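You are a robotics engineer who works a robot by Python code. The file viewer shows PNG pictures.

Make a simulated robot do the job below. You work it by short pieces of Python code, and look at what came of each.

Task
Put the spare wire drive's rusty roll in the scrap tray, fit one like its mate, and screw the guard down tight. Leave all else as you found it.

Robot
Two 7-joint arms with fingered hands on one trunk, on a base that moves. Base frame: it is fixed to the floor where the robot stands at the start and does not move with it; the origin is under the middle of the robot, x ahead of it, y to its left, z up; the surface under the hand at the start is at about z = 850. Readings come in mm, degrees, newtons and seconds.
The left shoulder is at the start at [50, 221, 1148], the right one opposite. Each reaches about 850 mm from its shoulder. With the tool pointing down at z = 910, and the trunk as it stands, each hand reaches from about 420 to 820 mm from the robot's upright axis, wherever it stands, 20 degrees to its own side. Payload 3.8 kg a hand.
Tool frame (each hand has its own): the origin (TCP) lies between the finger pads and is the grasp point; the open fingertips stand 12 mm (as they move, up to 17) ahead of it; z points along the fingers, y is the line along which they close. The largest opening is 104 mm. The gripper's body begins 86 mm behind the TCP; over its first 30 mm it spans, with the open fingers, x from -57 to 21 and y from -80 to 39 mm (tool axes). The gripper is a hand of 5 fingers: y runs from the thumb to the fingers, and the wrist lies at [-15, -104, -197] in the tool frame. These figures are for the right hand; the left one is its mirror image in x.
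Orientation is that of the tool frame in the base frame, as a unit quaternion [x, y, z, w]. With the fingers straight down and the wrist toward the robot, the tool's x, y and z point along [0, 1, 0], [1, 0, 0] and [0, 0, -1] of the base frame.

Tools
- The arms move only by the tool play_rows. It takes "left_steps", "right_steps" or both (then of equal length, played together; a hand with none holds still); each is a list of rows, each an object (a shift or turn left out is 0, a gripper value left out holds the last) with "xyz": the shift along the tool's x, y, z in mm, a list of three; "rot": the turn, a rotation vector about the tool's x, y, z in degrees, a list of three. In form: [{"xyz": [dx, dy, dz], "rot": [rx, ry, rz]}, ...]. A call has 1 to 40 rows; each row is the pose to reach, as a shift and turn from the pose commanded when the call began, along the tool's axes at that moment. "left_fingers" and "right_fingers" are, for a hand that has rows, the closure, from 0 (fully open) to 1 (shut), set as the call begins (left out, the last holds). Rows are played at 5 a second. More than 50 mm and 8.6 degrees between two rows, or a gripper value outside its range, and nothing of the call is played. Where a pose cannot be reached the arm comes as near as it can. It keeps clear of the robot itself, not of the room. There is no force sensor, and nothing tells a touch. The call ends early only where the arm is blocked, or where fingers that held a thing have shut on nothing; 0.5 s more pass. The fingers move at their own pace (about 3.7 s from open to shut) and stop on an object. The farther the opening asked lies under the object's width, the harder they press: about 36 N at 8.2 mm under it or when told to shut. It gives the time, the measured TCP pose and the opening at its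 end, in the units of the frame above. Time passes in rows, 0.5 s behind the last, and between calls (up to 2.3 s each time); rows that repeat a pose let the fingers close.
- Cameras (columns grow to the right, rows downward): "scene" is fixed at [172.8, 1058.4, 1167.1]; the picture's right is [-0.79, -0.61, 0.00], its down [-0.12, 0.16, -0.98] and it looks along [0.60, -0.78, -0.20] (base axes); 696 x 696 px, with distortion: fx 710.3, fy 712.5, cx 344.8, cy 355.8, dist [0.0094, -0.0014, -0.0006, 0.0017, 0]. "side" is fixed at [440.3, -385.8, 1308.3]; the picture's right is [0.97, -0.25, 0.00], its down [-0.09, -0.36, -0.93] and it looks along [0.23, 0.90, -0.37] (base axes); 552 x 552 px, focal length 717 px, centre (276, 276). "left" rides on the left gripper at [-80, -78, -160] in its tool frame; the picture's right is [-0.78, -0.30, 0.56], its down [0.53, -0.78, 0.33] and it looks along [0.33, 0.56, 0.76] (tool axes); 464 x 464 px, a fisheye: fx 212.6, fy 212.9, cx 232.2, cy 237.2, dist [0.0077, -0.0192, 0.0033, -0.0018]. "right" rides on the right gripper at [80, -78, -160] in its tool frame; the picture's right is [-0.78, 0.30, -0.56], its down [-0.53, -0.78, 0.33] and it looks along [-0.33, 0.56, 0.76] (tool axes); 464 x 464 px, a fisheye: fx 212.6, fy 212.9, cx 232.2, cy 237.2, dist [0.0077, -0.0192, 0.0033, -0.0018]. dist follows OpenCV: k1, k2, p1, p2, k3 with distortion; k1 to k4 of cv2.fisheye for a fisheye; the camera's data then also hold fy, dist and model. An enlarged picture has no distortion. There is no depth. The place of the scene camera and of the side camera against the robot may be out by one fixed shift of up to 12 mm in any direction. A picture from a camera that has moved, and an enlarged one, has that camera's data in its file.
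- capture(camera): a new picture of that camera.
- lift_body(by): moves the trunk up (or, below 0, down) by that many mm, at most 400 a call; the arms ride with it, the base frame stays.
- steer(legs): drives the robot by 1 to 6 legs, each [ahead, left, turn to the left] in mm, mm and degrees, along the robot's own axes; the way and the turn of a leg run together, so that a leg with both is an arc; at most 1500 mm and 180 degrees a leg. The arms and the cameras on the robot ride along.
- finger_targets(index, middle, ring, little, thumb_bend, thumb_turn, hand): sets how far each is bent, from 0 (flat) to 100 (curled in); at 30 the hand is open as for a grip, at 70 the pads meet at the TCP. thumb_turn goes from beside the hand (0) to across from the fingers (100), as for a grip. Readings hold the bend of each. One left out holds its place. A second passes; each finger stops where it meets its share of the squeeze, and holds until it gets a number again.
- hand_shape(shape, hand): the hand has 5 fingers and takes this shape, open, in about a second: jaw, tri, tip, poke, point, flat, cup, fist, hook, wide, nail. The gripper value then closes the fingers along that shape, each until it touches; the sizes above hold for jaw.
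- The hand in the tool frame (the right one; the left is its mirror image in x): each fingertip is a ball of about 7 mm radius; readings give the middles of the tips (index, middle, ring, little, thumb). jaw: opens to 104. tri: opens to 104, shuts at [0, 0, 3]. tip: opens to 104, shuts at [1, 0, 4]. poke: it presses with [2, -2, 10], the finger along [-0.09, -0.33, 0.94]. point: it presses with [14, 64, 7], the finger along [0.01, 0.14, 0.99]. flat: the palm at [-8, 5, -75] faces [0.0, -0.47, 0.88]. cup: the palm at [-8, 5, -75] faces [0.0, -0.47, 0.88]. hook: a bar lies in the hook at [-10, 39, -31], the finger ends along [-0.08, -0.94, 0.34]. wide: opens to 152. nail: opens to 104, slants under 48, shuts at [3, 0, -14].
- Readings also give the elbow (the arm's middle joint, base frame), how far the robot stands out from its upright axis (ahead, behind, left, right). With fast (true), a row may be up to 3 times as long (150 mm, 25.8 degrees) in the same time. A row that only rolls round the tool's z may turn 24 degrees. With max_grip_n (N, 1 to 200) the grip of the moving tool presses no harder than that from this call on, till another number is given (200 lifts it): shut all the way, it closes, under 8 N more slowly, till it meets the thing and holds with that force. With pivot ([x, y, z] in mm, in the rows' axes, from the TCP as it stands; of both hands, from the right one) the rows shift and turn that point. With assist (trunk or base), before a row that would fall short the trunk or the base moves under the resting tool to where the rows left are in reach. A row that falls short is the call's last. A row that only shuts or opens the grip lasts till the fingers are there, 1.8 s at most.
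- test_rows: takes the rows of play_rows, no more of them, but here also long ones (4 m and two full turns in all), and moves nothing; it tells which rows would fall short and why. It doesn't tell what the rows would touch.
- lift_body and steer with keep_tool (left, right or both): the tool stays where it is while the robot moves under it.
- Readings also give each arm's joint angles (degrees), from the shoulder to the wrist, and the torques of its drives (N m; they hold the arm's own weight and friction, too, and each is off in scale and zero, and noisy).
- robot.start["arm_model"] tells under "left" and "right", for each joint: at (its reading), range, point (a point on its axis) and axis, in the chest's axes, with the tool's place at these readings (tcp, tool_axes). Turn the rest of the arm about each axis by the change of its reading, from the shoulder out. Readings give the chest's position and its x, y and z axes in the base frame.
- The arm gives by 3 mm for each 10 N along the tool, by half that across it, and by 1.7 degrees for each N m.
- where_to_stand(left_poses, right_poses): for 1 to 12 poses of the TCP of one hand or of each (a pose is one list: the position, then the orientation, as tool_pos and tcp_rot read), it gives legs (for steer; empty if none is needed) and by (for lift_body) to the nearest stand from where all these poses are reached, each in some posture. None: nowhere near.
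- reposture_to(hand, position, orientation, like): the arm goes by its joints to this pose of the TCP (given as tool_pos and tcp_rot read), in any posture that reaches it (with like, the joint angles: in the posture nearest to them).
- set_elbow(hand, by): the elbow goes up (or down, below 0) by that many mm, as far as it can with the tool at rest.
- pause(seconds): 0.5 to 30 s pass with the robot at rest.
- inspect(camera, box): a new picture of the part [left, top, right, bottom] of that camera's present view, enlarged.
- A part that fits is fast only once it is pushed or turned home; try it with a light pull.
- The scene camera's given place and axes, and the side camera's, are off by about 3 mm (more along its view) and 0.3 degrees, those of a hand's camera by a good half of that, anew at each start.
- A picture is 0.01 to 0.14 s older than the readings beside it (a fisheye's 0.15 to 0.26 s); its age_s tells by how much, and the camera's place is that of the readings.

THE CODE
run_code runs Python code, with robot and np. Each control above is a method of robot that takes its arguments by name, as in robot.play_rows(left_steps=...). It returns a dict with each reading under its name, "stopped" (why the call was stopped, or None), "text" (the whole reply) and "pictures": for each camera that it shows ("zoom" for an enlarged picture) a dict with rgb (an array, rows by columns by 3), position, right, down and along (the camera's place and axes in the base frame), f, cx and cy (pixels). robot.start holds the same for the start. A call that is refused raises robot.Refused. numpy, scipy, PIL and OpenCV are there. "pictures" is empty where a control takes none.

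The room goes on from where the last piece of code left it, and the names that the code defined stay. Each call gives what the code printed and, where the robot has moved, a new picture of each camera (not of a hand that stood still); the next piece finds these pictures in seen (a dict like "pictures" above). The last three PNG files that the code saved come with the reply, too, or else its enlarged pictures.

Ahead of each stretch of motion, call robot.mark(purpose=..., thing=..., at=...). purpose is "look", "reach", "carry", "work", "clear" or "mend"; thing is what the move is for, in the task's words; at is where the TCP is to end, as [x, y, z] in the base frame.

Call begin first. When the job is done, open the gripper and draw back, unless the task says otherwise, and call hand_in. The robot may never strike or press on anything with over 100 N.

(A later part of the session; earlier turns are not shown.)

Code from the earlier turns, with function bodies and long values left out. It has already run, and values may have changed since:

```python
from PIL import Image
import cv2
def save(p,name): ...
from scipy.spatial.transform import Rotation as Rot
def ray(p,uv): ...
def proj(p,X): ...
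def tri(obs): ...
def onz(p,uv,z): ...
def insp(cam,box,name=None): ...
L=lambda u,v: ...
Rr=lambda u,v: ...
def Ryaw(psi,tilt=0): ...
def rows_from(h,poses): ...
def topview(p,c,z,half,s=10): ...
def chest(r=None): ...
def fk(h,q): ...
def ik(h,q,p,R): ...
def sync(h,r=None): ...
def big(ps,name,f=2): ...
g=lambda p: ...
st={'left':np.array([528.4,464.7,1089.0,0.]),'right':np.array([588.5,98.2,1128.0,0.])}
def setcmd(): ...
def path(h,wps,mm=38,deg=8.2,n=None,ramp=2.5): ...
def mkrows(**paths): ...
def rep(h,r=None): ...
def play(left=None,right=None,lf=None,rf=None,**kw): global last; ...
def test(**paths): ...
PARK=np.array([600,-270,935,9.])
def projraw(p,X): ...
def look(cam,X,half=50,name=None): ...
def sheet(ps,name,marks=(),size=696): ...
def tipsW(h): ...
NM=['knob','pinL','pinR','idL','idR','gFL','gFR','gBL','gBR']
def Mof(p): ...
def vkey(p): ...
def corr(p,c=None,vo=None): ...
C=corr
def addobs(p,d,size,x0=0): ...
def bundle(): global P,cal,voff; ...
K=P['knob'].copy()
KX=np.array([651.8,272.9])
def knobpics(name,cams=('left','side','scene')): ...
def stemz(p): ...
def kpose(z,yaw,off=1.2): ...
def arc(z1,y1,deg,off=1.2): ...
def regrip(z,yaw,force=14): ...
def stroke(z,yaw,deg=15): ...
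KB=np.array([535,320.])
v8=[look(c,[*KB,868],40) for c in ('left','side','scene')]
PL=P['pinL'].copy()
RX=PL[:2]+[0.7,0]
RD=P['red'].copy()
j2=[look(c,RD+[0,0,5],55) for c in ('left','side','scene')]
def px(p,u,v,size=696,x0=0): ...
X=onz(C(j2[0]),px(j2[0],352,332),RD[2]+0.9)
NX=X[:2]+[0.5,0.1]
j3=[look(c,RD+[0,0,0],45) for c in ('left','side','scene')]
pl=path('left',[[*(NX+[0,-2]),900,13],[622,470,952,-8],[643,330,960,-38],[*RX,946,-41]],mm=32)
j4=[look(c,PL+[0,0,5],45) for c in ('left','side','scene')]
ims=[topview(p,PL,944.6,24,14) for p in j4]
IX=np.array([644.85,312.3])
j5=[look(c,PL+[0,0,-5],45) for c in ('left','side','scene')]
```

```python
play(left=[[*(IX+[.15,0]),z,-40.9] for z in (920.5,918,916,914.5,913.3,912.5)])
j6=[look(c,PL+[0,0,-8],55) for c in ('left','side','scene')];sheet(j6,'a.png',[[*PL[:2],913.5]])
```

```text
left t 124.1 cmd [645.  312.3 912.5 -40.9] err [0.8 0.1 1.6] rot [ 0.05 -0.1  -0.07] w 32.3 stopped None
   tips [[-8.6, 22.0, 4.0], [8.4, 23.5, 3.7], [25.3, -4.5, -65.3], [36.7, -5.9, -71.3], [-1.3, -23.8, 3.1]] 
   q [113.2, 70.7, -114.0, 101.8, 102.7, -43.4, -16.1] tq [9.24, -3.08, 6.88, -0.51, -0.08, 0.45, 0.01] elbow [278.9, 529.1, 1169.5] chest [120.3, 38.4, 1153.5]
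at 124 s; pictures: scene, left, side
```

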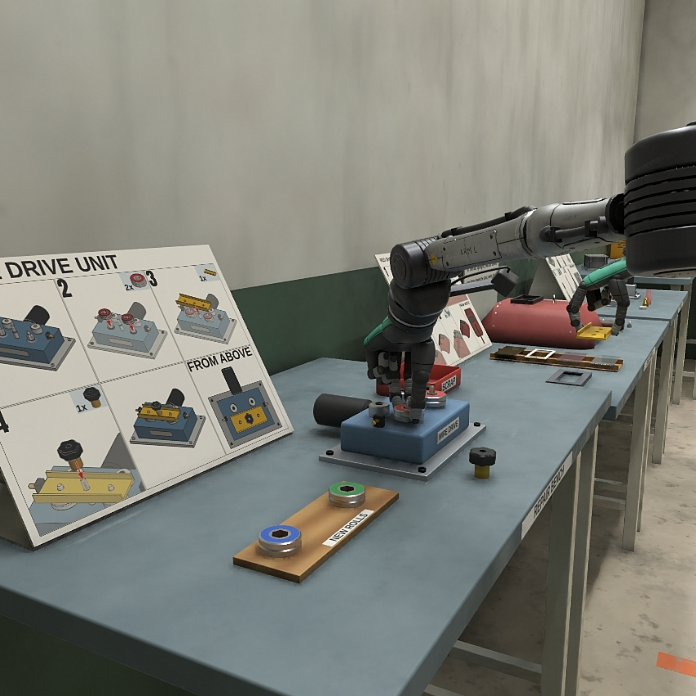

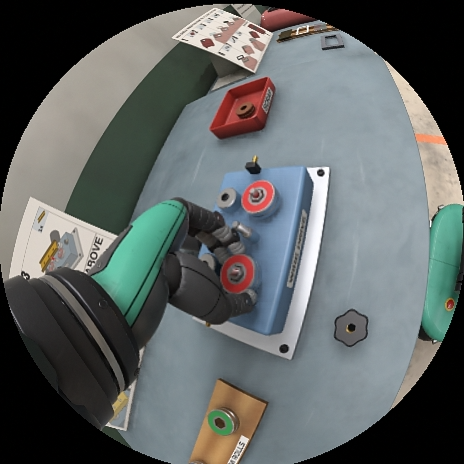

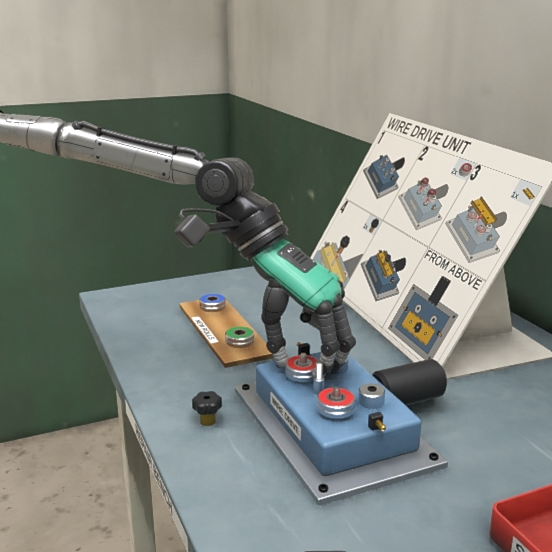

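View /workdir/runs/start0/a.png

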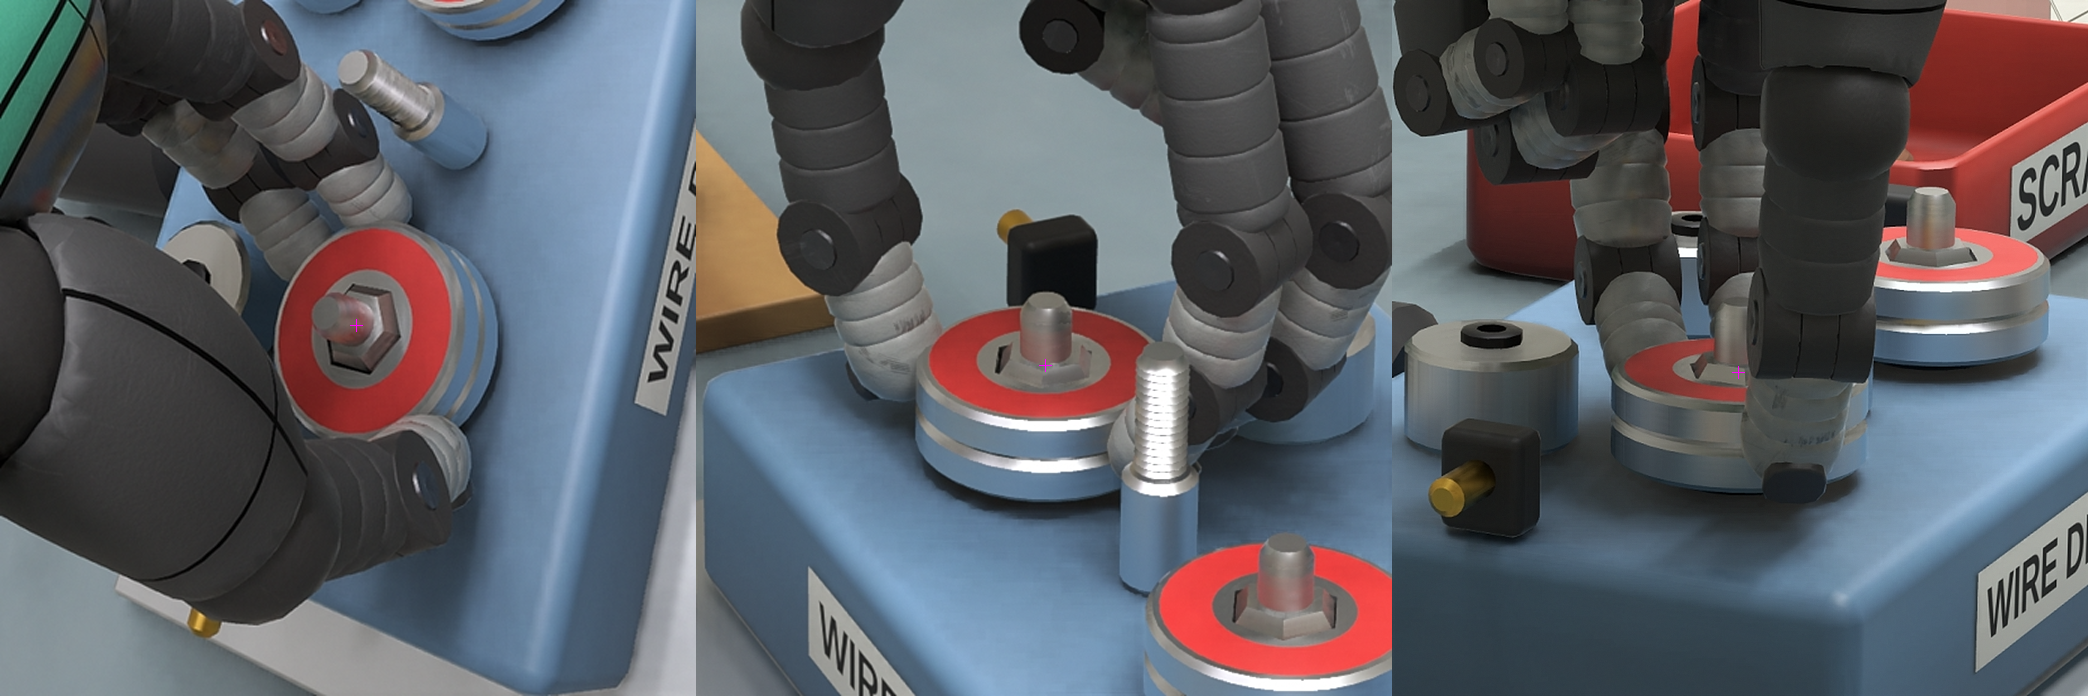

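```python
LW2=np.array([560,470,960,-20.])
robot.mark(purpose='clear',thing='new red roll',at=LW2[:3].tolist())
play(left=[st['left']],lf=0.5)
pl=path('left',[[*st['left'][:2],940,-41],[632,345,960,-38],LW2],mm=30)
pr=path('right',[[628,110,985,9],[650,255,970,9],[651.8,273,953,9]])
print(pl,len(pr))
robot.mark(purpose='carry',thing='guard',at=[651.8,273,927.5])
play(left=pl,right=pr)
last=robot.pause(seconds=0.5)
g4=[look(c,K+[0,0,-20],70) for c in ('side','left','scene')]
HZ=920+953-927.5
sheet(g4,'a.png',[[*P[n][:2],HZ] for n in ('pinL','pinR','knob')]+[P[n]+[0,0,25.5] for n in NM[5:]])
```

```text
left t 125.8 cmd [645.  312.3 912.5 -40.9] err [ 0.2  0.2 -0.8] rot [ 0.15 -0.06 -0.07] w 51.5 stopped None
   tips [[-8.6, 33.3, 3.6], [7.9, 33.2, 3.8], [24.5, -6.4, -57.2], [36.9, -7.7, -63.6], [-1.0, -34.5, 2.8]] 
   q [113.1, 70.8, -114.1, 101.8, 102.6, -43.2, -16.2] tq [11.77, -2.66, 8.64, 0.14, 0.2, 0.69, 0.05] elbow [282.5, 526.4, 1168.1] chest [120.8, 38.6, 1153.4]
[[645.   312.3  924.11 -40.97]
 [643.89 315.27 946.42 -40.75]
 [634.55 339.04 959.33 -38.6 ]
 [622.27 365.28 960.   -35.66]
 [608.45 390.79 960.   -32.24]
 [593.78 415.83 960.   -28.56]
 [578.61 440.57 960.   -24.73]
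 [566.24 460.21 960.   -21.59]
 [560.   470.   960.   -20.  ]] 17
left t 129.7 cmd [560. 470. 960. -20.] err [-1.2 -0.2 -1. ] rot [-0.19 -0.13 -0.2 ] w 52.1 stopped None
   tips [[-8.6, 33.3, 3.6], [7.9, 33.2, 3.8], [24.2, -6.7, -55.7], [37.0, -8.4, -62.5], [-0.2, -34.1, 3.2]] 
   q [121.1, 100.7, -109.0, 110.9, 94.1, -58.4, -10.9] tq [5.92, -4.45, 8.47, 0.52, 0.22, 0.72, 0.06] elbow [140.6, 552.7, 1128.1] chest [120.6, 39.3, 1154.7]
right t 129.7 cmd [651.8 273.  953.    9. ] err [ 0.4 -0.5 -0.6] rot [-0.09  0.07  0.08] w 43.0 stopped None
   tips [[8.8, 29.0, 4.3], [-9.1, 29.6, 4.1], [-24.9, -3.5, -66.4], [-37.0, -6.4, -70.5], [0.2, -29.9, 3.1]] 
   q [98.7, -17.7, -90.5, 56.0, -123.3, 74.9, -110.7] tq [14.55, -0.09, 5.6, 0.51, -0.72, -0.35, 0.11] elbow [427.5, -61.8, 1152.0] chest [120.6, 39.3, 1154.7]
at 130 s; pictures: scene, right, left, side
```

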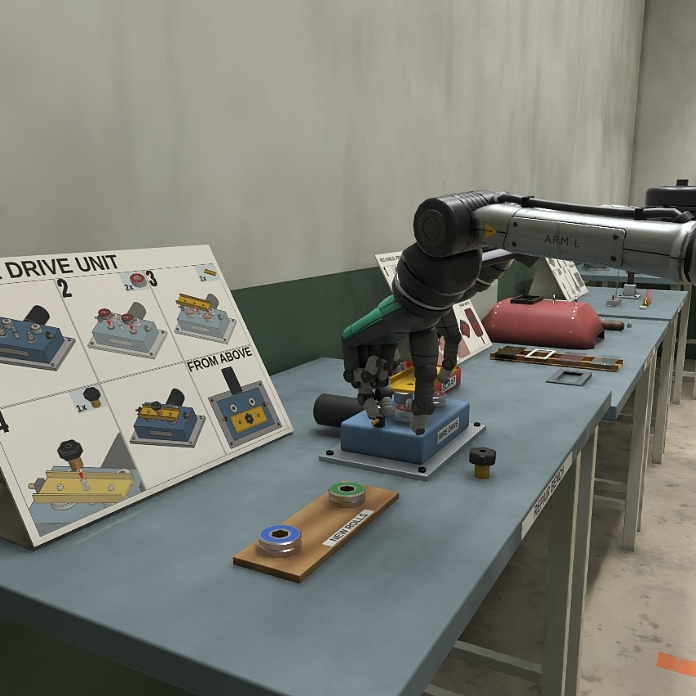

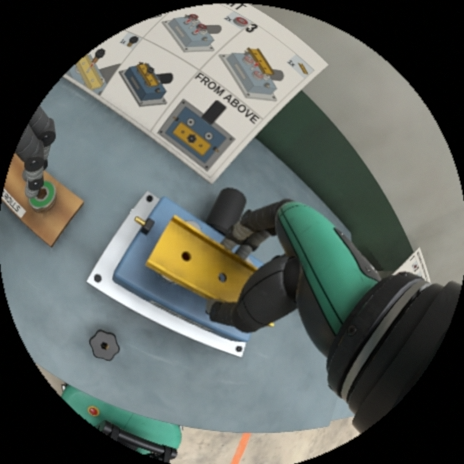

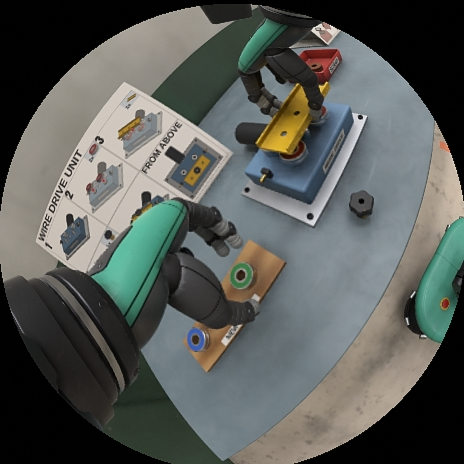

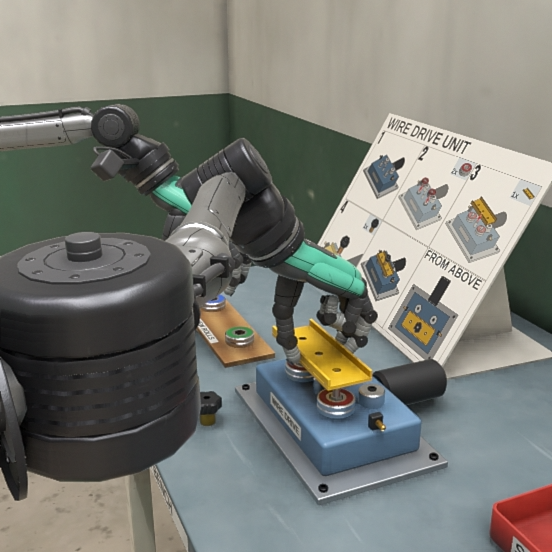

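View /workdir/runs/start0/a.png

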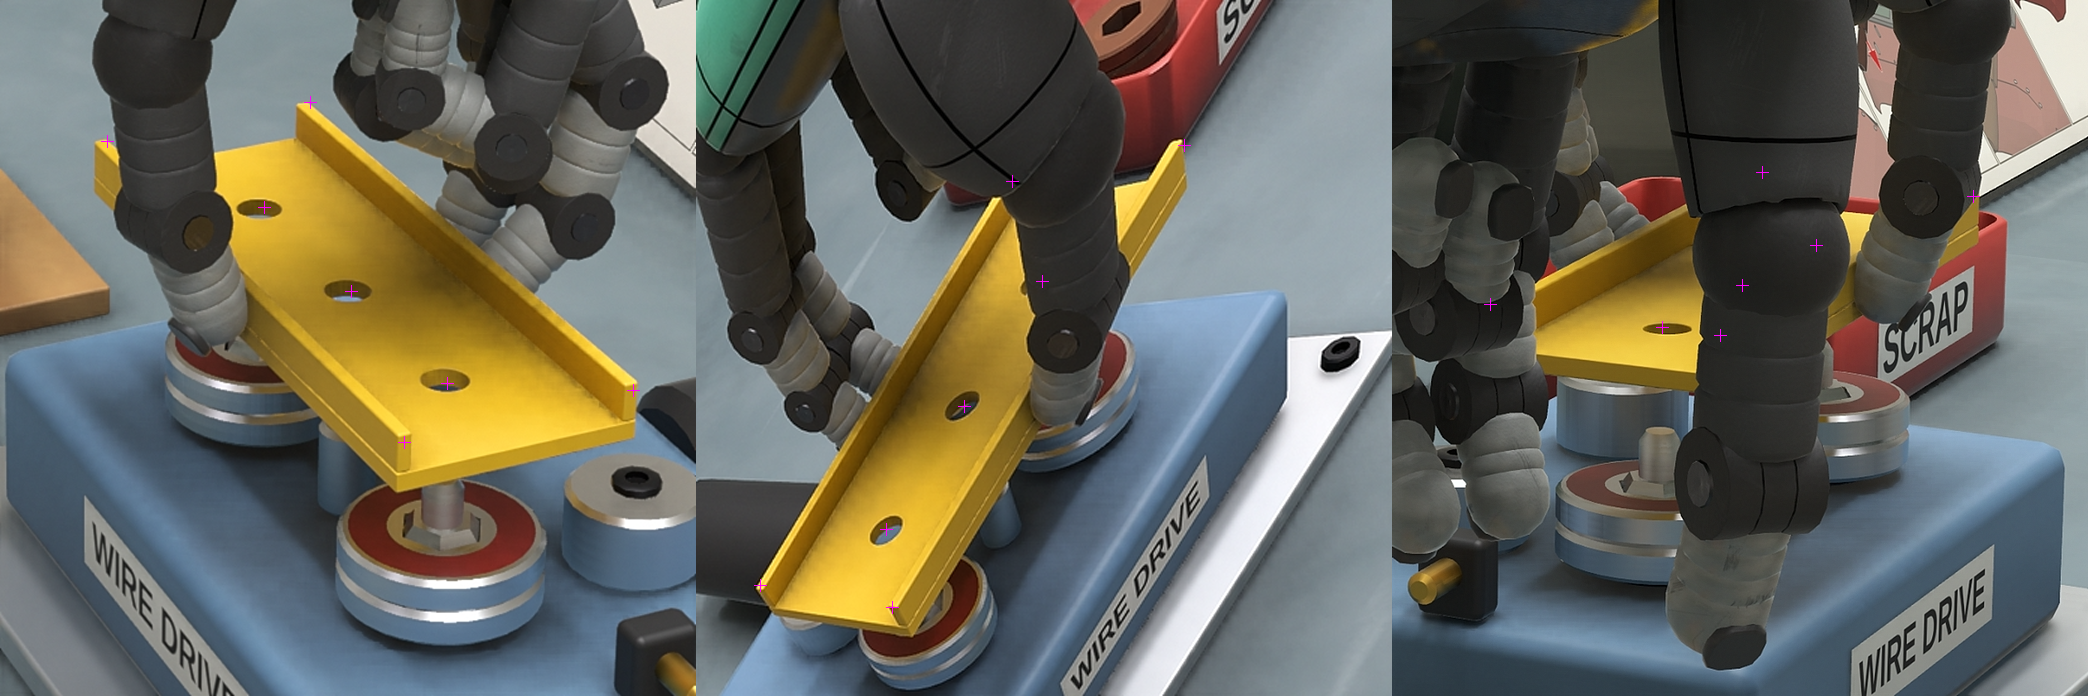

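```python
hl=tri([(C(g4[0]),px(g4[0],259,208)),(C(g4[1]),px(g4[1],886,530,x0=696)),(C(g4[2]),px(g4[2],1667,328.5,x0=1392))]);print(hl,P['pinL'])
hm=tri([(C(g4[0]),px(g4[0],348,290)),(C(g4[1]),px(g4[1],962,405,x0=696))]);print(hm,K)
GX=np.array([652.5,272.85])
play(right=[[*GX,z,8.65] for z in (951,948,945,942,939,936.5,934,931.5,929.5,928,926.8)])
g5=[look(c,K+[0,0,-25],70) for c in ('side','left','right')];sheet(g5,'a.png',[P[n] for n in NM[5:]])
```

```text
(array([644.09, 312.37, 945.55]), array([0.28, 0.58, 0.34])) [645.05 312.14 924.89]
(array([651.07, 273.22, 945.86]), array([0.43, 0.43])) [651.31 272.91 952.11]
right t 132.7 cmd [652.5  272.85 926.8    8.65] err [-0.7  -0.35 -0.3 ] rot [-0.15 -0.17 -0.05] w 43.4 stopped None
   tips [[8.8, 29.0, 4.3], [-9.0, 29.2, 4.1], [-24.9, -3.5, -66.4], [-37.0, -6.4, -70.5], [1.1, -29.0, 3.1]] 
   q [96.5, -18.0, -92.7, 55.3, -124.7, 72.9, -109.1] tq [14.37, -1.2, 5.24, 0.19, -0.65, -0.23, 0.1] elbow [426.5, -63.1, 1141.5] chest [120.4, 39.4, 1154.7]
at 133 s; pictures: scene, right, side
```

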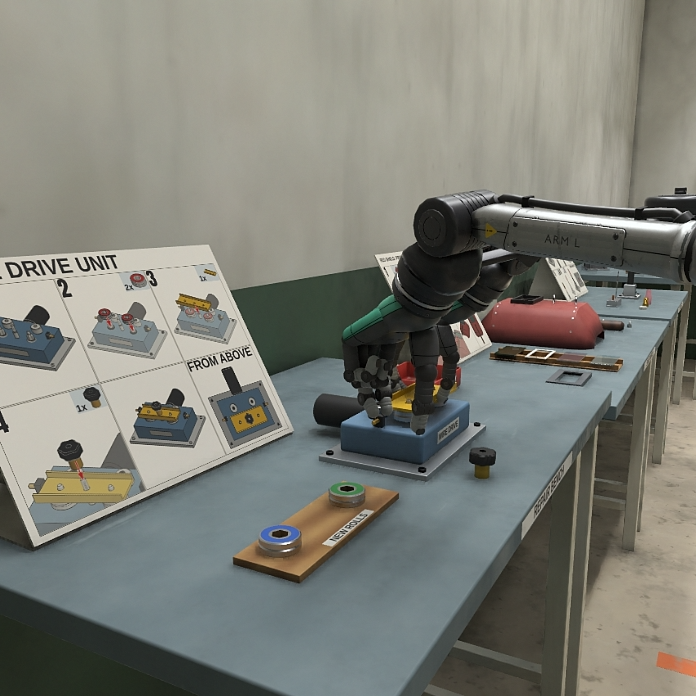

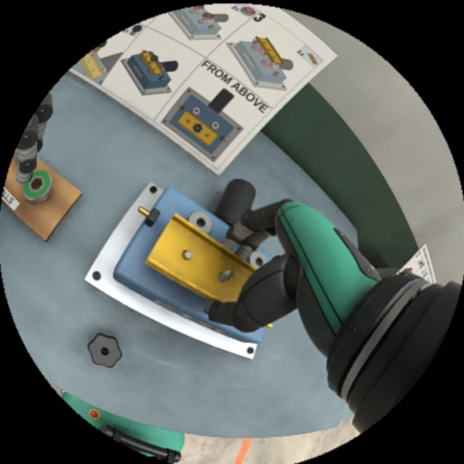

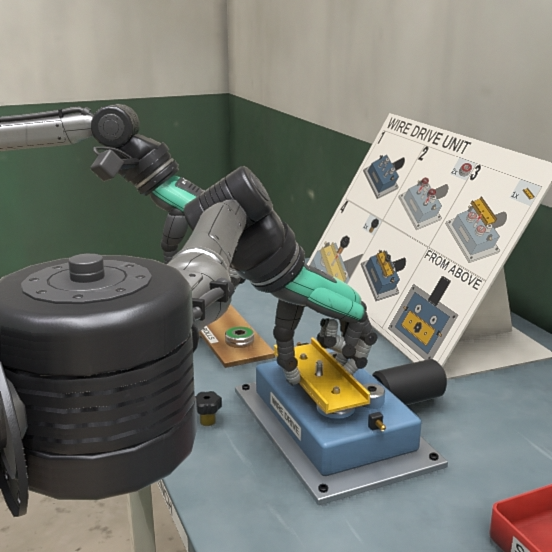

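View /workdir/runs/start0/a.png

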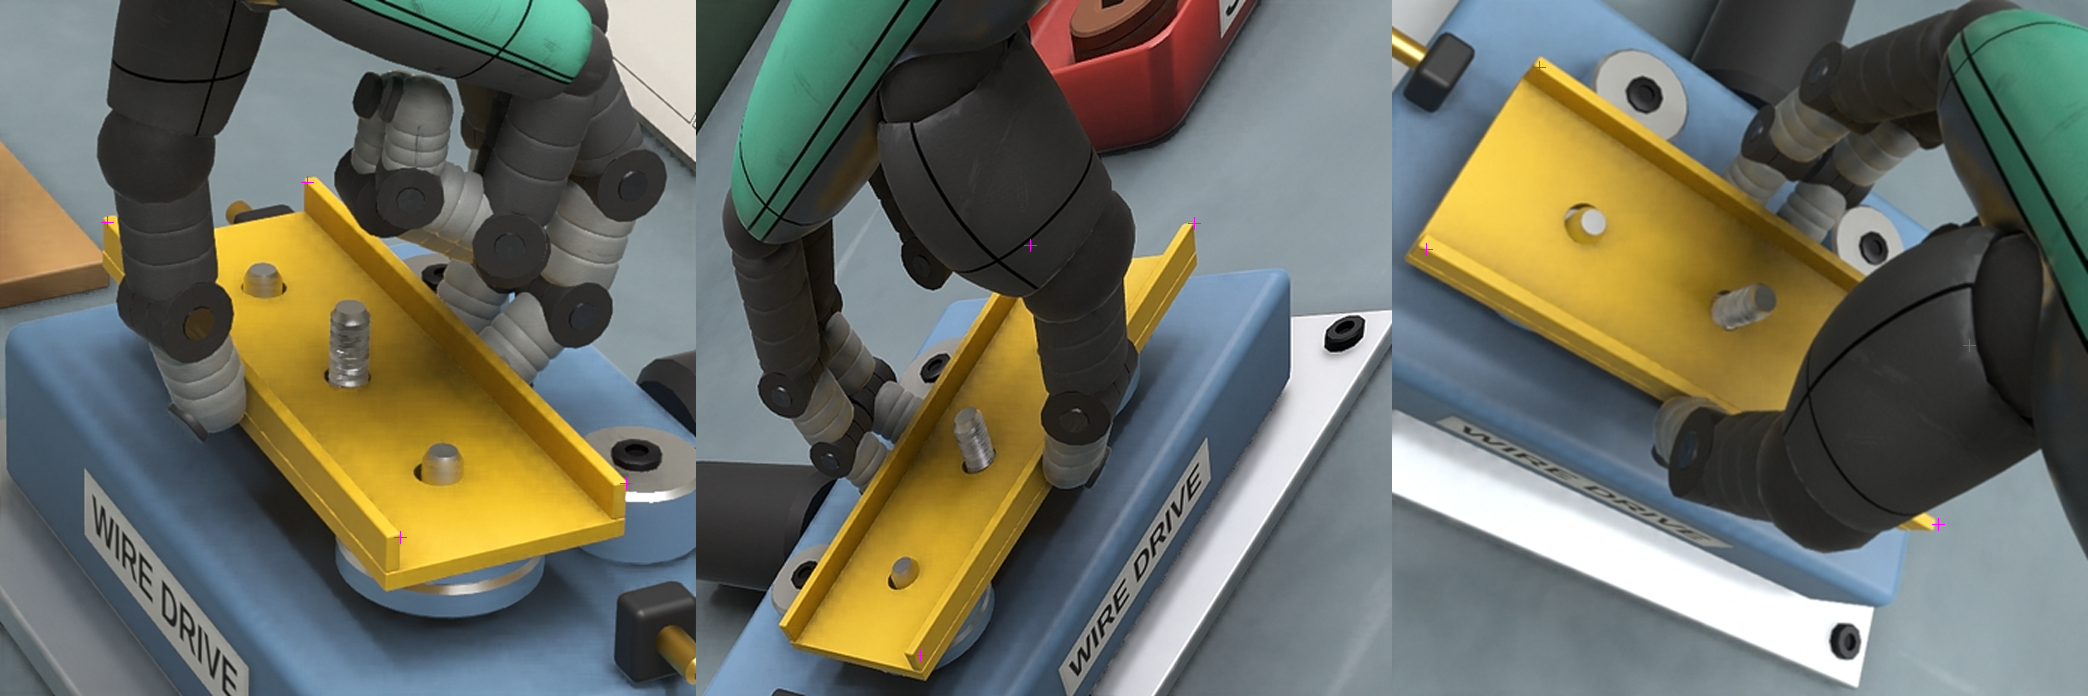

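```python
kb=tri([(C(v8[1]),px(v8[1],1042,254,x0=696)),(C(v8[2]),px(v8[2],1747,241,x0=1392))]);print(kb)
robot.mark(purpose='clear',thing='guard',at=PARK[:3].tolist())
play(right=[st['right']],rf=0.38)
KB2=kb[0][:2]+[0.9,0.2]
pr=path('right',[[*GX,955,8.65],[648,245,978,9],[628,110,985,9],PARK+[0,0,10,0]])
pl=path('left',[[538,340,930,24],[*KB2,905,30],[*KB2,888,30]],mm=24)
pl=np.vstack([[st['left']]*5,pl,[*KB2,883,30],[*KB2,880.5,30]]);print(len(pl),len(pr));print(pr[:4])
robot.mark(purpose='reach',thing='guard knob',at=[*KB2,880.5])
play(left=pl,right=pr,lf=0.52)
w0=[look(c,[*KB,868],40) for c in ('left','side','scene')];sheet(w0,'b.png')
play(left=[st['left']],lf=1.0,max_grip_n=14)
w1=[look(c,[*KB,868],40) for c in ('left','side','scene')];sheet(w1,'a.png',[kb[0]])
```

```text
(array([534.7 , 319.12, 881.11]), array([0.1, 0.1]))
right t 134.2 cmd [652.5  272.85 926.8    8.65] err [-1.1  -0.75 -0.6 ] rot [-0.06 -0.25 -0.14] w 65.6 stopped None
   tips [[8.4, 39.1, 4.7], [-9.0, 39.8, 4.1], [-24.8, -8.0, -57.4], [-37.0, -8.2, -61.7], [0.5, -40.8, 3.4]] 
   q [96.4, -17.9, -92.8, 55.6, -124.8, 72.9, -108.9] tq [14.91, -0.77, 6.04, -0.08, -0.62, -0.23, 0.02] elbow [426.1, -63.6, 1140.4] chest [120.5, 39.4, 1154.7]
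17 18
[[652.5  272.85 941.12   8.65]
 [651.31 265.56 967.32   8.79]
 [646.09 233.15 979.61   9.  ]
 [640.3  197.96 982.58   9.  ]]
left t 138.4 cmd [535.6  319.32 880.5   30.  ] err [ 0.1   0.18 -2.4 ] rot [-0.26  0.02  0.25] w 50.5 stopped None
   tips [[-9.1, 32.0, 3.8], [7.6, 32.1, 3.5], [24.2, -6.7, -55.7], [37.0, -8.4, -62.5], [0.2, -32.4, 3.2]] 
   q [111.4, 77.2, -118.9, 136.4, 42.9, -79.4, 97.6] tq [8.38, -1.84, 6.89, 1.06, -0.69, -0.11, 0.1] elbow [252.0, 538.5, 1156.3] chest [120.4, 39.2, 1154.8]
right t 138.4 cmd [ 600. -270.  945.    9.] err [-0.4 -1.2  0.3] rot [ 0.    0.   -0.08] w 65.7 stopped None
   tips [[8.4, 39.1, 4.7], [-9.0, 39.8, 4.1], [-25.4, -7.1, -55.3], [-37.0, -8.2, -61.7], [0.5, -40.8, 3.4]] 
   q [93.4, 84.8, -86.3, 120.7, -109.7, 57.0, -147.4] tq [9.4, 0.0, 7.82, 0.41, -0.33, -0.5, 0.09] elbow [216.5, -470.0, 1149.2] chest [120.4, 39.2, 1154.8]
left t 140.1 cmd [535.6  319.32 880.5   30.  ] err [ 0.1   0.28 -2.4 ] rot [-0.26  0.02  0.25] w 23.7 stopped None
   tips [[-9.1, 16.5, 3.6], [9.3, 18.9, 4.0], [24.5, -6.8, -60.4], [36.0, -8.0, -65.7], [-0.1, -22.1, 3.7]] 
   q [111.4, 77.2, -118.9, 136.4, 42.9, -79.4, 97.6] tq [8.21, -2.51, 7.03, 0.79, -0.75, -0.1, 0.07] elbow [252.0, 538.5, 1156.3] chest [120.5, 39.2, 1154.7]
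at 140 s; pictures: scene, right, left, side
```

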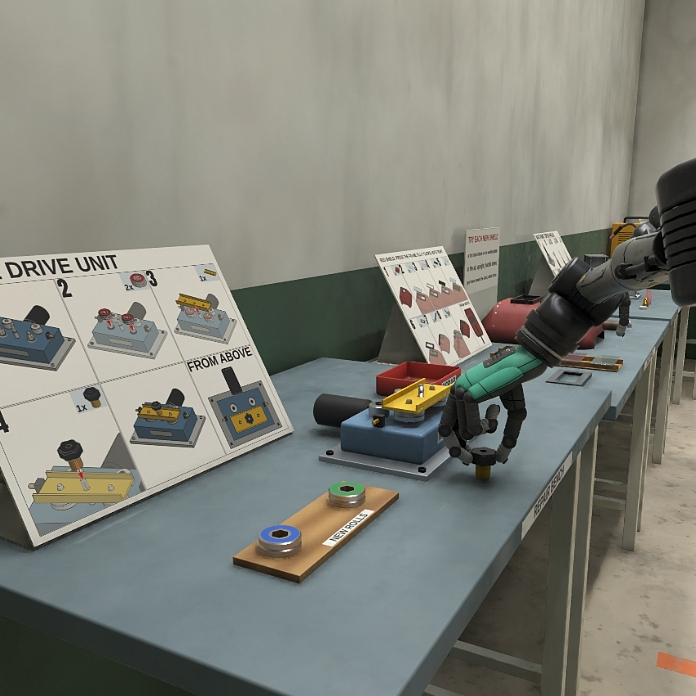

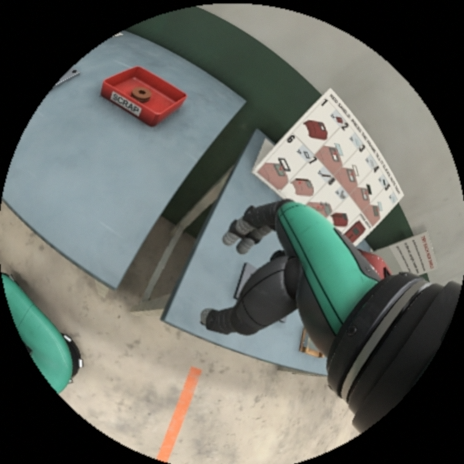

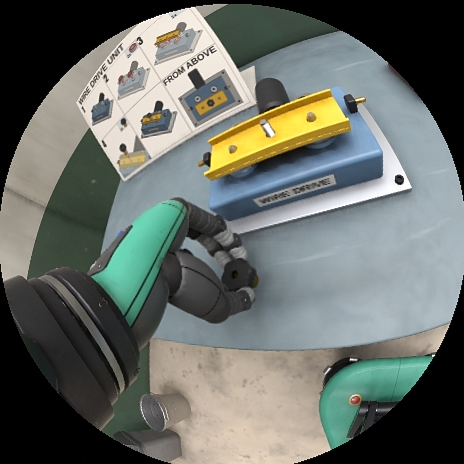

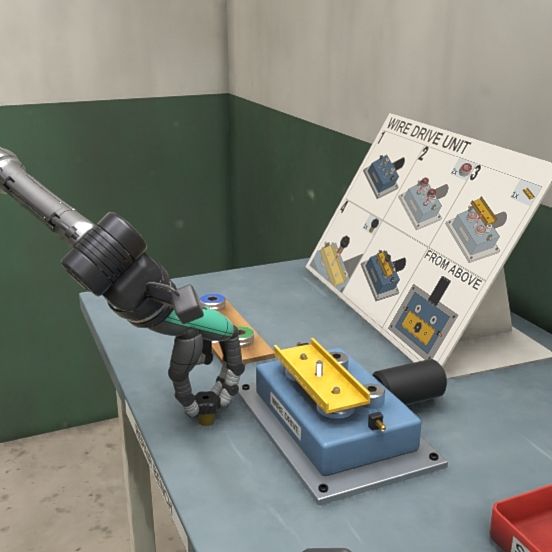

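View /workdir/runs/start0/a.png

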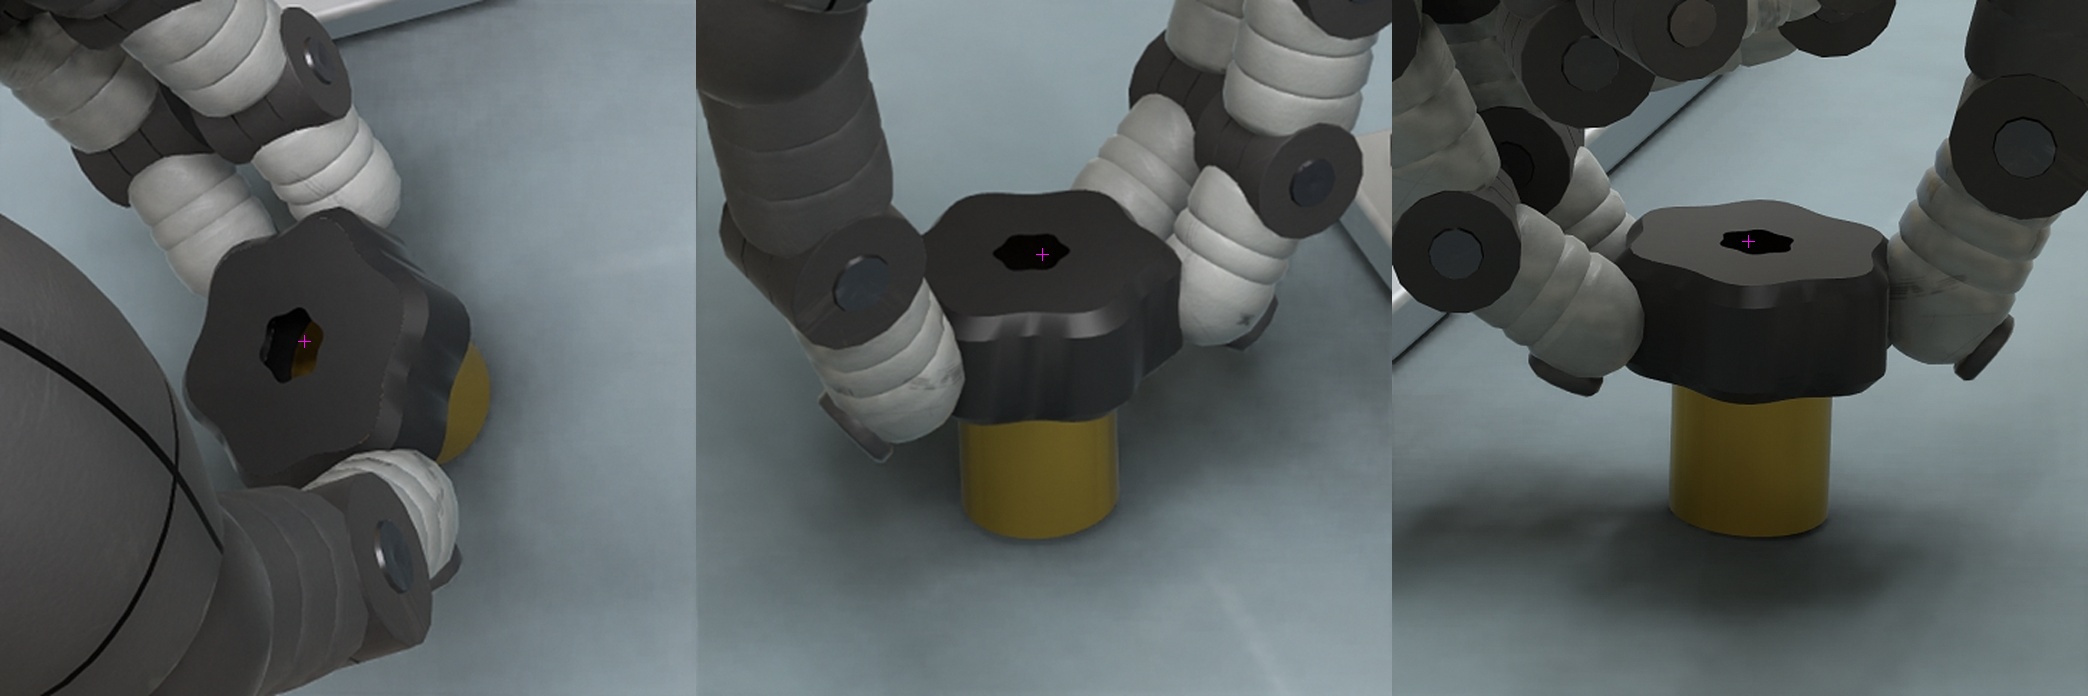

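```python
HX=np.array([652.4,274.2])
robot.mark(purpose='carry',thing='guard knob',at=[*HX,956])
pl=path('left',[[*(KB2+[1,0]),915,32],[570,305,975,55],[645,277,986,95],[*HX,972,99]],mm=26,deg=8)
play(left=pl)
last=robot.pause(seconds=0.5)
w2=[look(c,K+[0,0,0],40) for c in ('left','side','scene')];sheet(w2,'a.png',[[*K[:2],z] for z in (935.5,940.7,972.7)])
```

```text
left t 143.1 cmd [652.4 274.2 972.   99. ] err [-0.2  0.8 -0.1] rot [ 0.02 -0.23  0.06] w 22.6 stopped None
   tips [[-10.0, 15.9, 4.1], [9.4, 18.2, 4.1], [24.5, -3.9, -65.3], [36.5, -5.9, -71.8], [-0.1, -22.1, 3.7]] 
   q [119.6, 30.2, -117.1, 83.7, 89.7, -107.8, 144.9] tq [15.58, -1.76, 7.13, -1.89, -0.32, -0.68, 0.05] elbow [415.2, 383.7, 1231.8] chest [120.8, 40.1, 1152.1]
at 144 s; pictures: scene, left, side
```

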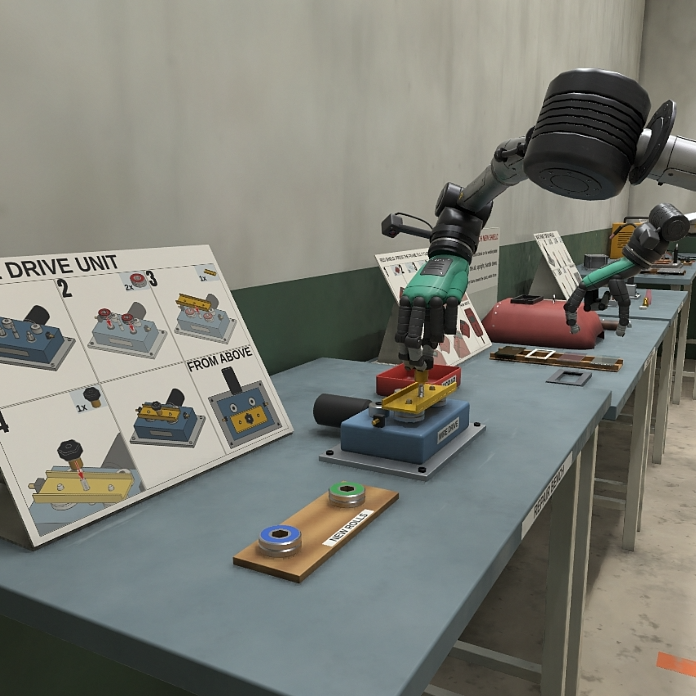

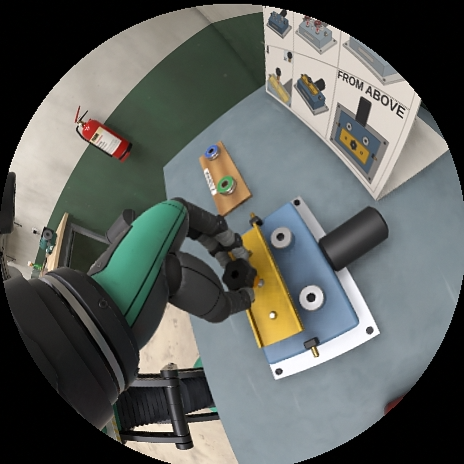

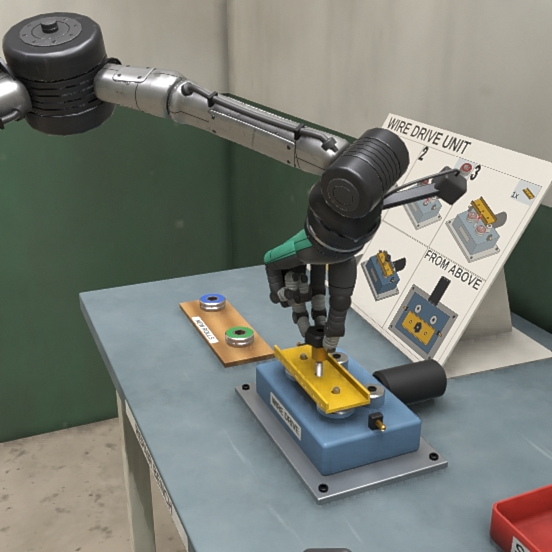

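View /workdir/runs/start0/a.png

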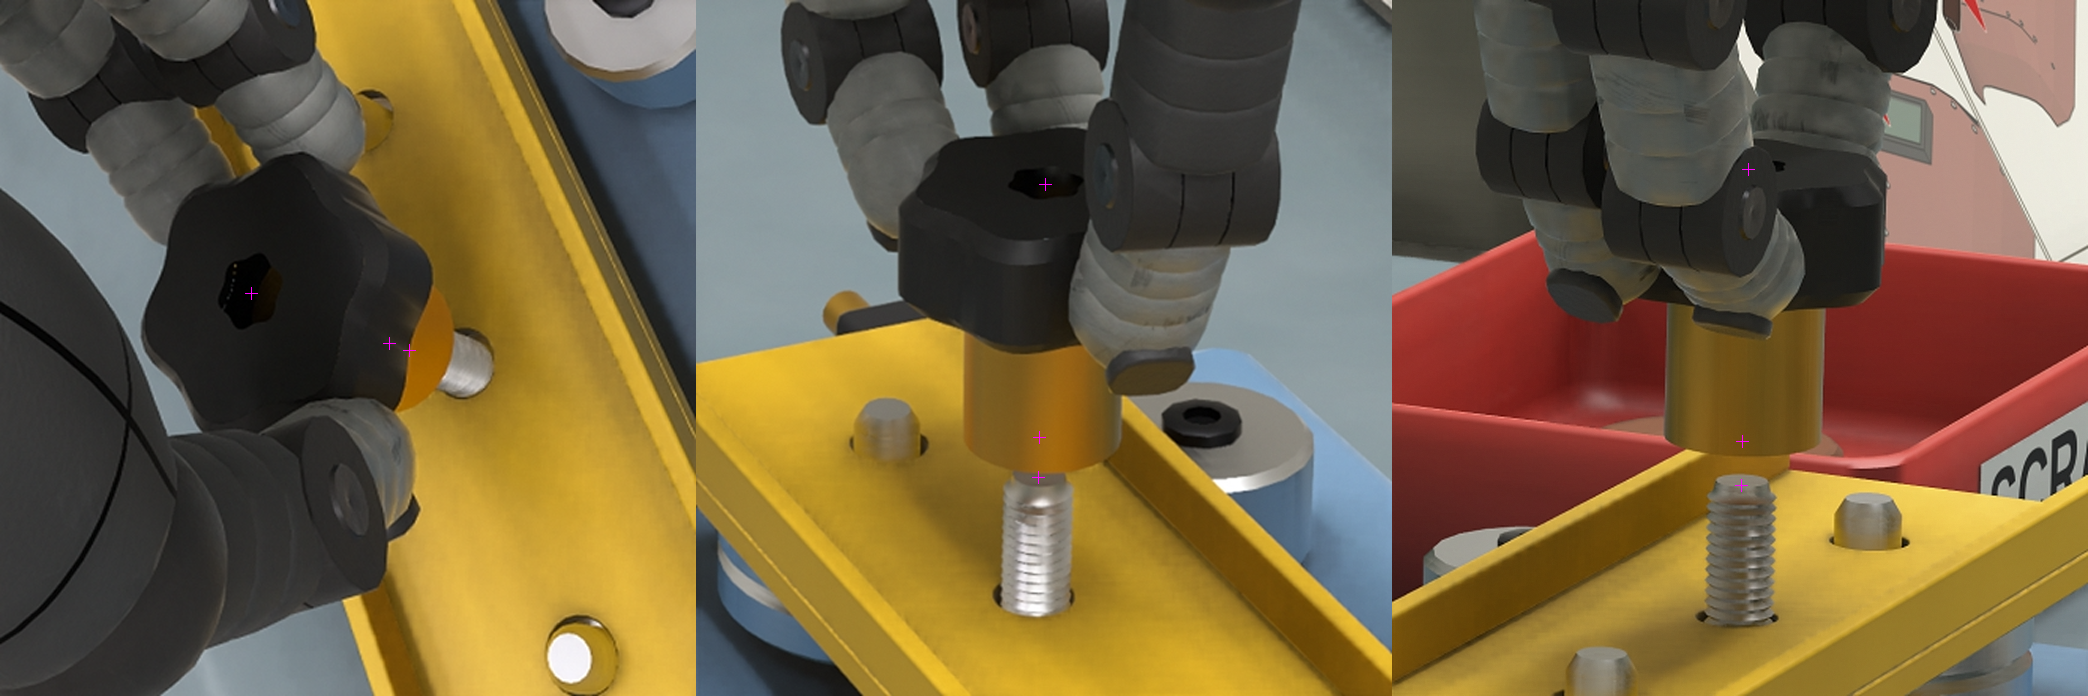

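```python
HX=np.array([652.15,274.85])
play(left=[[*HX,z,99] for z in (970.5,968.5,966,963.5,961,958.5,956.5,955,954.2)])
w3=knobpics('a.png');print([stemz(p) for p in w3[1:]])
```

```text
left t 145.5 cmd [652.15 274.85 954.2   99.  ] err [2.15 0.65 0.1 ] rot [ 0.02 -0.23  0.06] w 23.4 stopped None
   tips [[-8.9, 16.3, 4.2], [7.0, 17.5, 3.7], [24.5, -3.9, -65.3], [36.5, -5.9, -71.8], [0.0, -23.1, 3.4]] 
   q [117.8, 30.2, -117.3, 83.9, 88.6, -106.5, 145.8] tq [14.66, -1.58, 6.43, -2.03, -0.31, -0.47, 0.07] elbow [413.8, 384.8, 1223.8] chest [120.3, 39.8, 1152.2]
[np.float64(924.55), np.float64(921.8)]
at 146 s; pictures: scene, left, side
```

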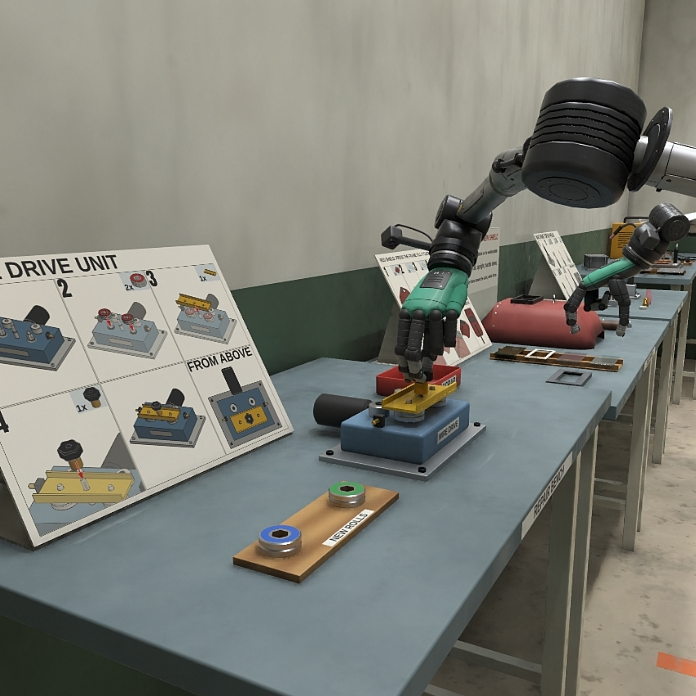

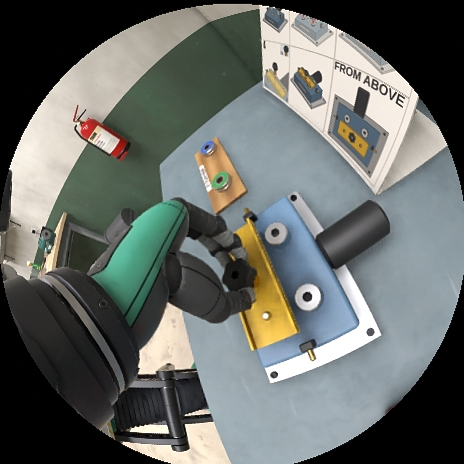

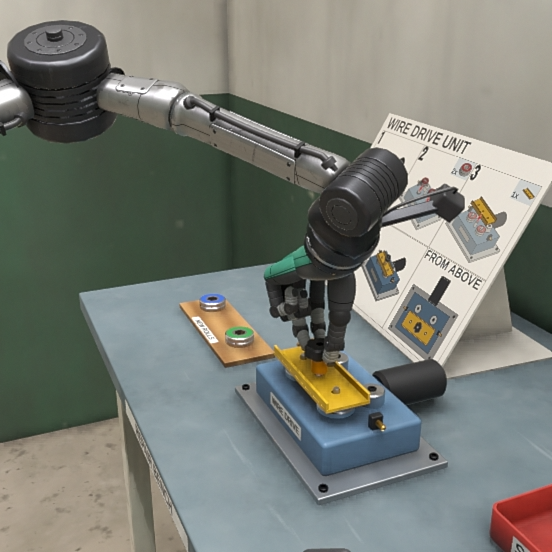

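View /workdir/runs/start0/a.png

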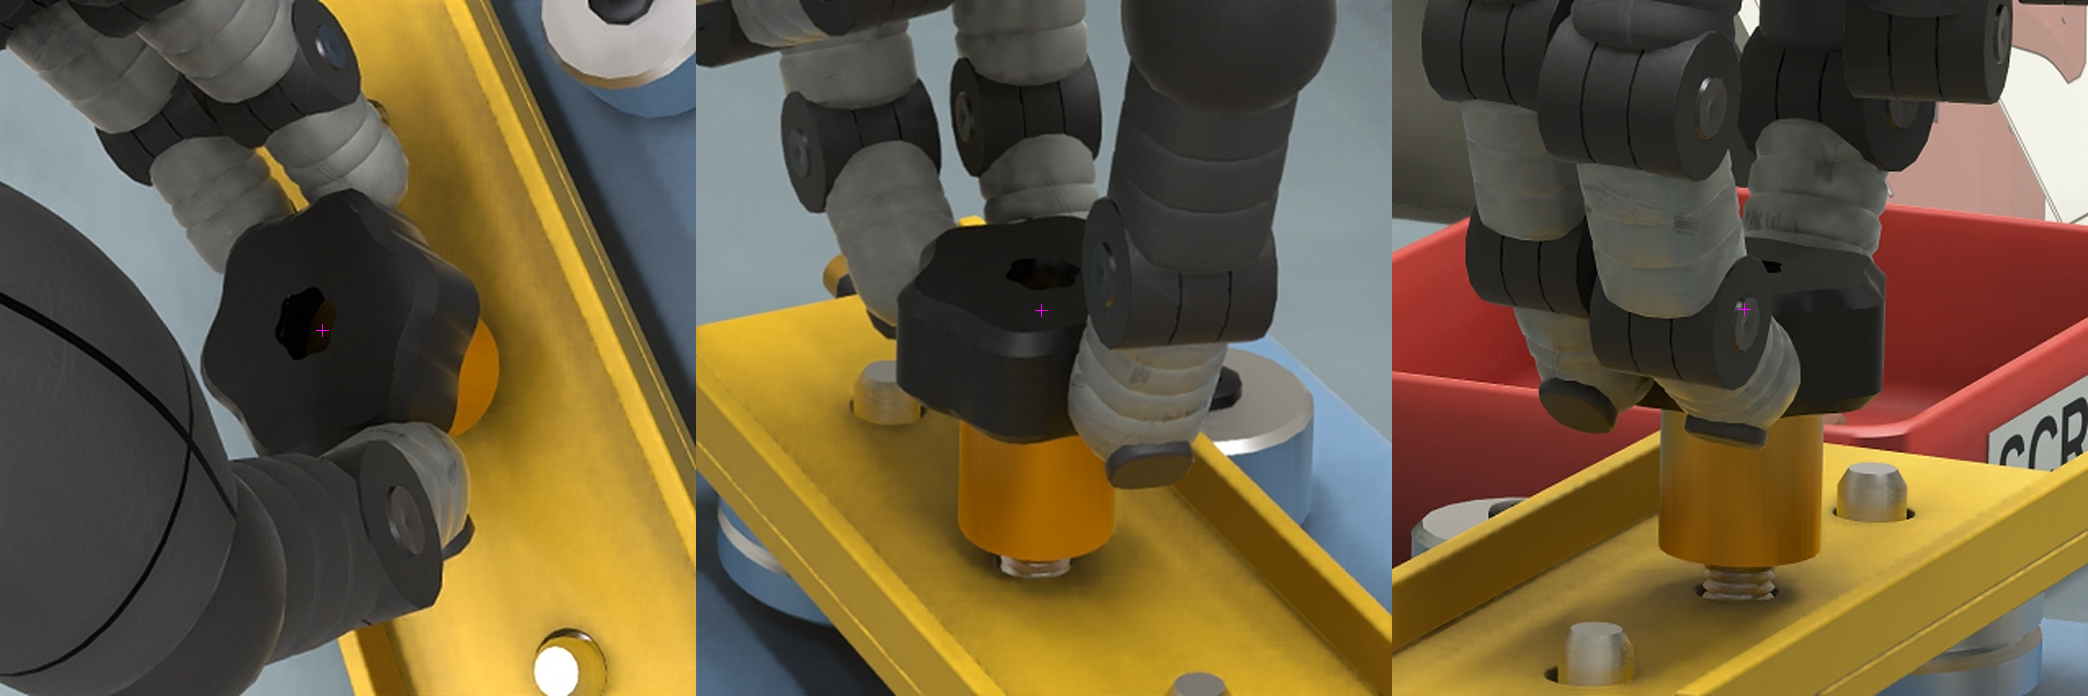

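```python
robot.mark(purpose='work',thing='guard knob',at=[*KX,953])
pl=path('left',[[*HX,953.0,-141]],deg=13)
off=np.r_[HX-KX,0]
for w in pl: w[:2]=KX+Rot.from_euler('z',w[3]-99,degrees=True).apply(off)[:2]
play(left=pl)
w4=knobpics('a.png');print([stemz(p) for p in w4[1:]])
```

```text
left t 150.1 cmd [ 649.94  272.23  953.   -141.  ] err [-0.54 -0.03  0.8 ] rot [-0.25 -0.26  0.18] w 23.3 stopped None
   tips [[-9.0, 15.2, 4.1], [7.0, 17.5, 3.7], [24.5, -3.9, -65.3], [36.5, -5.9, -71.8], [0.3, -23.2, 3.2]] 
   q [104.3, 33.8, -103.0, 52.3, 131.6, -105.4, -120.1] tq [15.21, -1.4, 5.57, -0.95, 0.45, 0.04, -0.06] elbow [416.9, 399.3, 1172.0] chest [120.8, 38.8, 1153.2]
[np.float64(923.7), np.float64(923.95)]
at 150 s; pictures: scene, left, side
```

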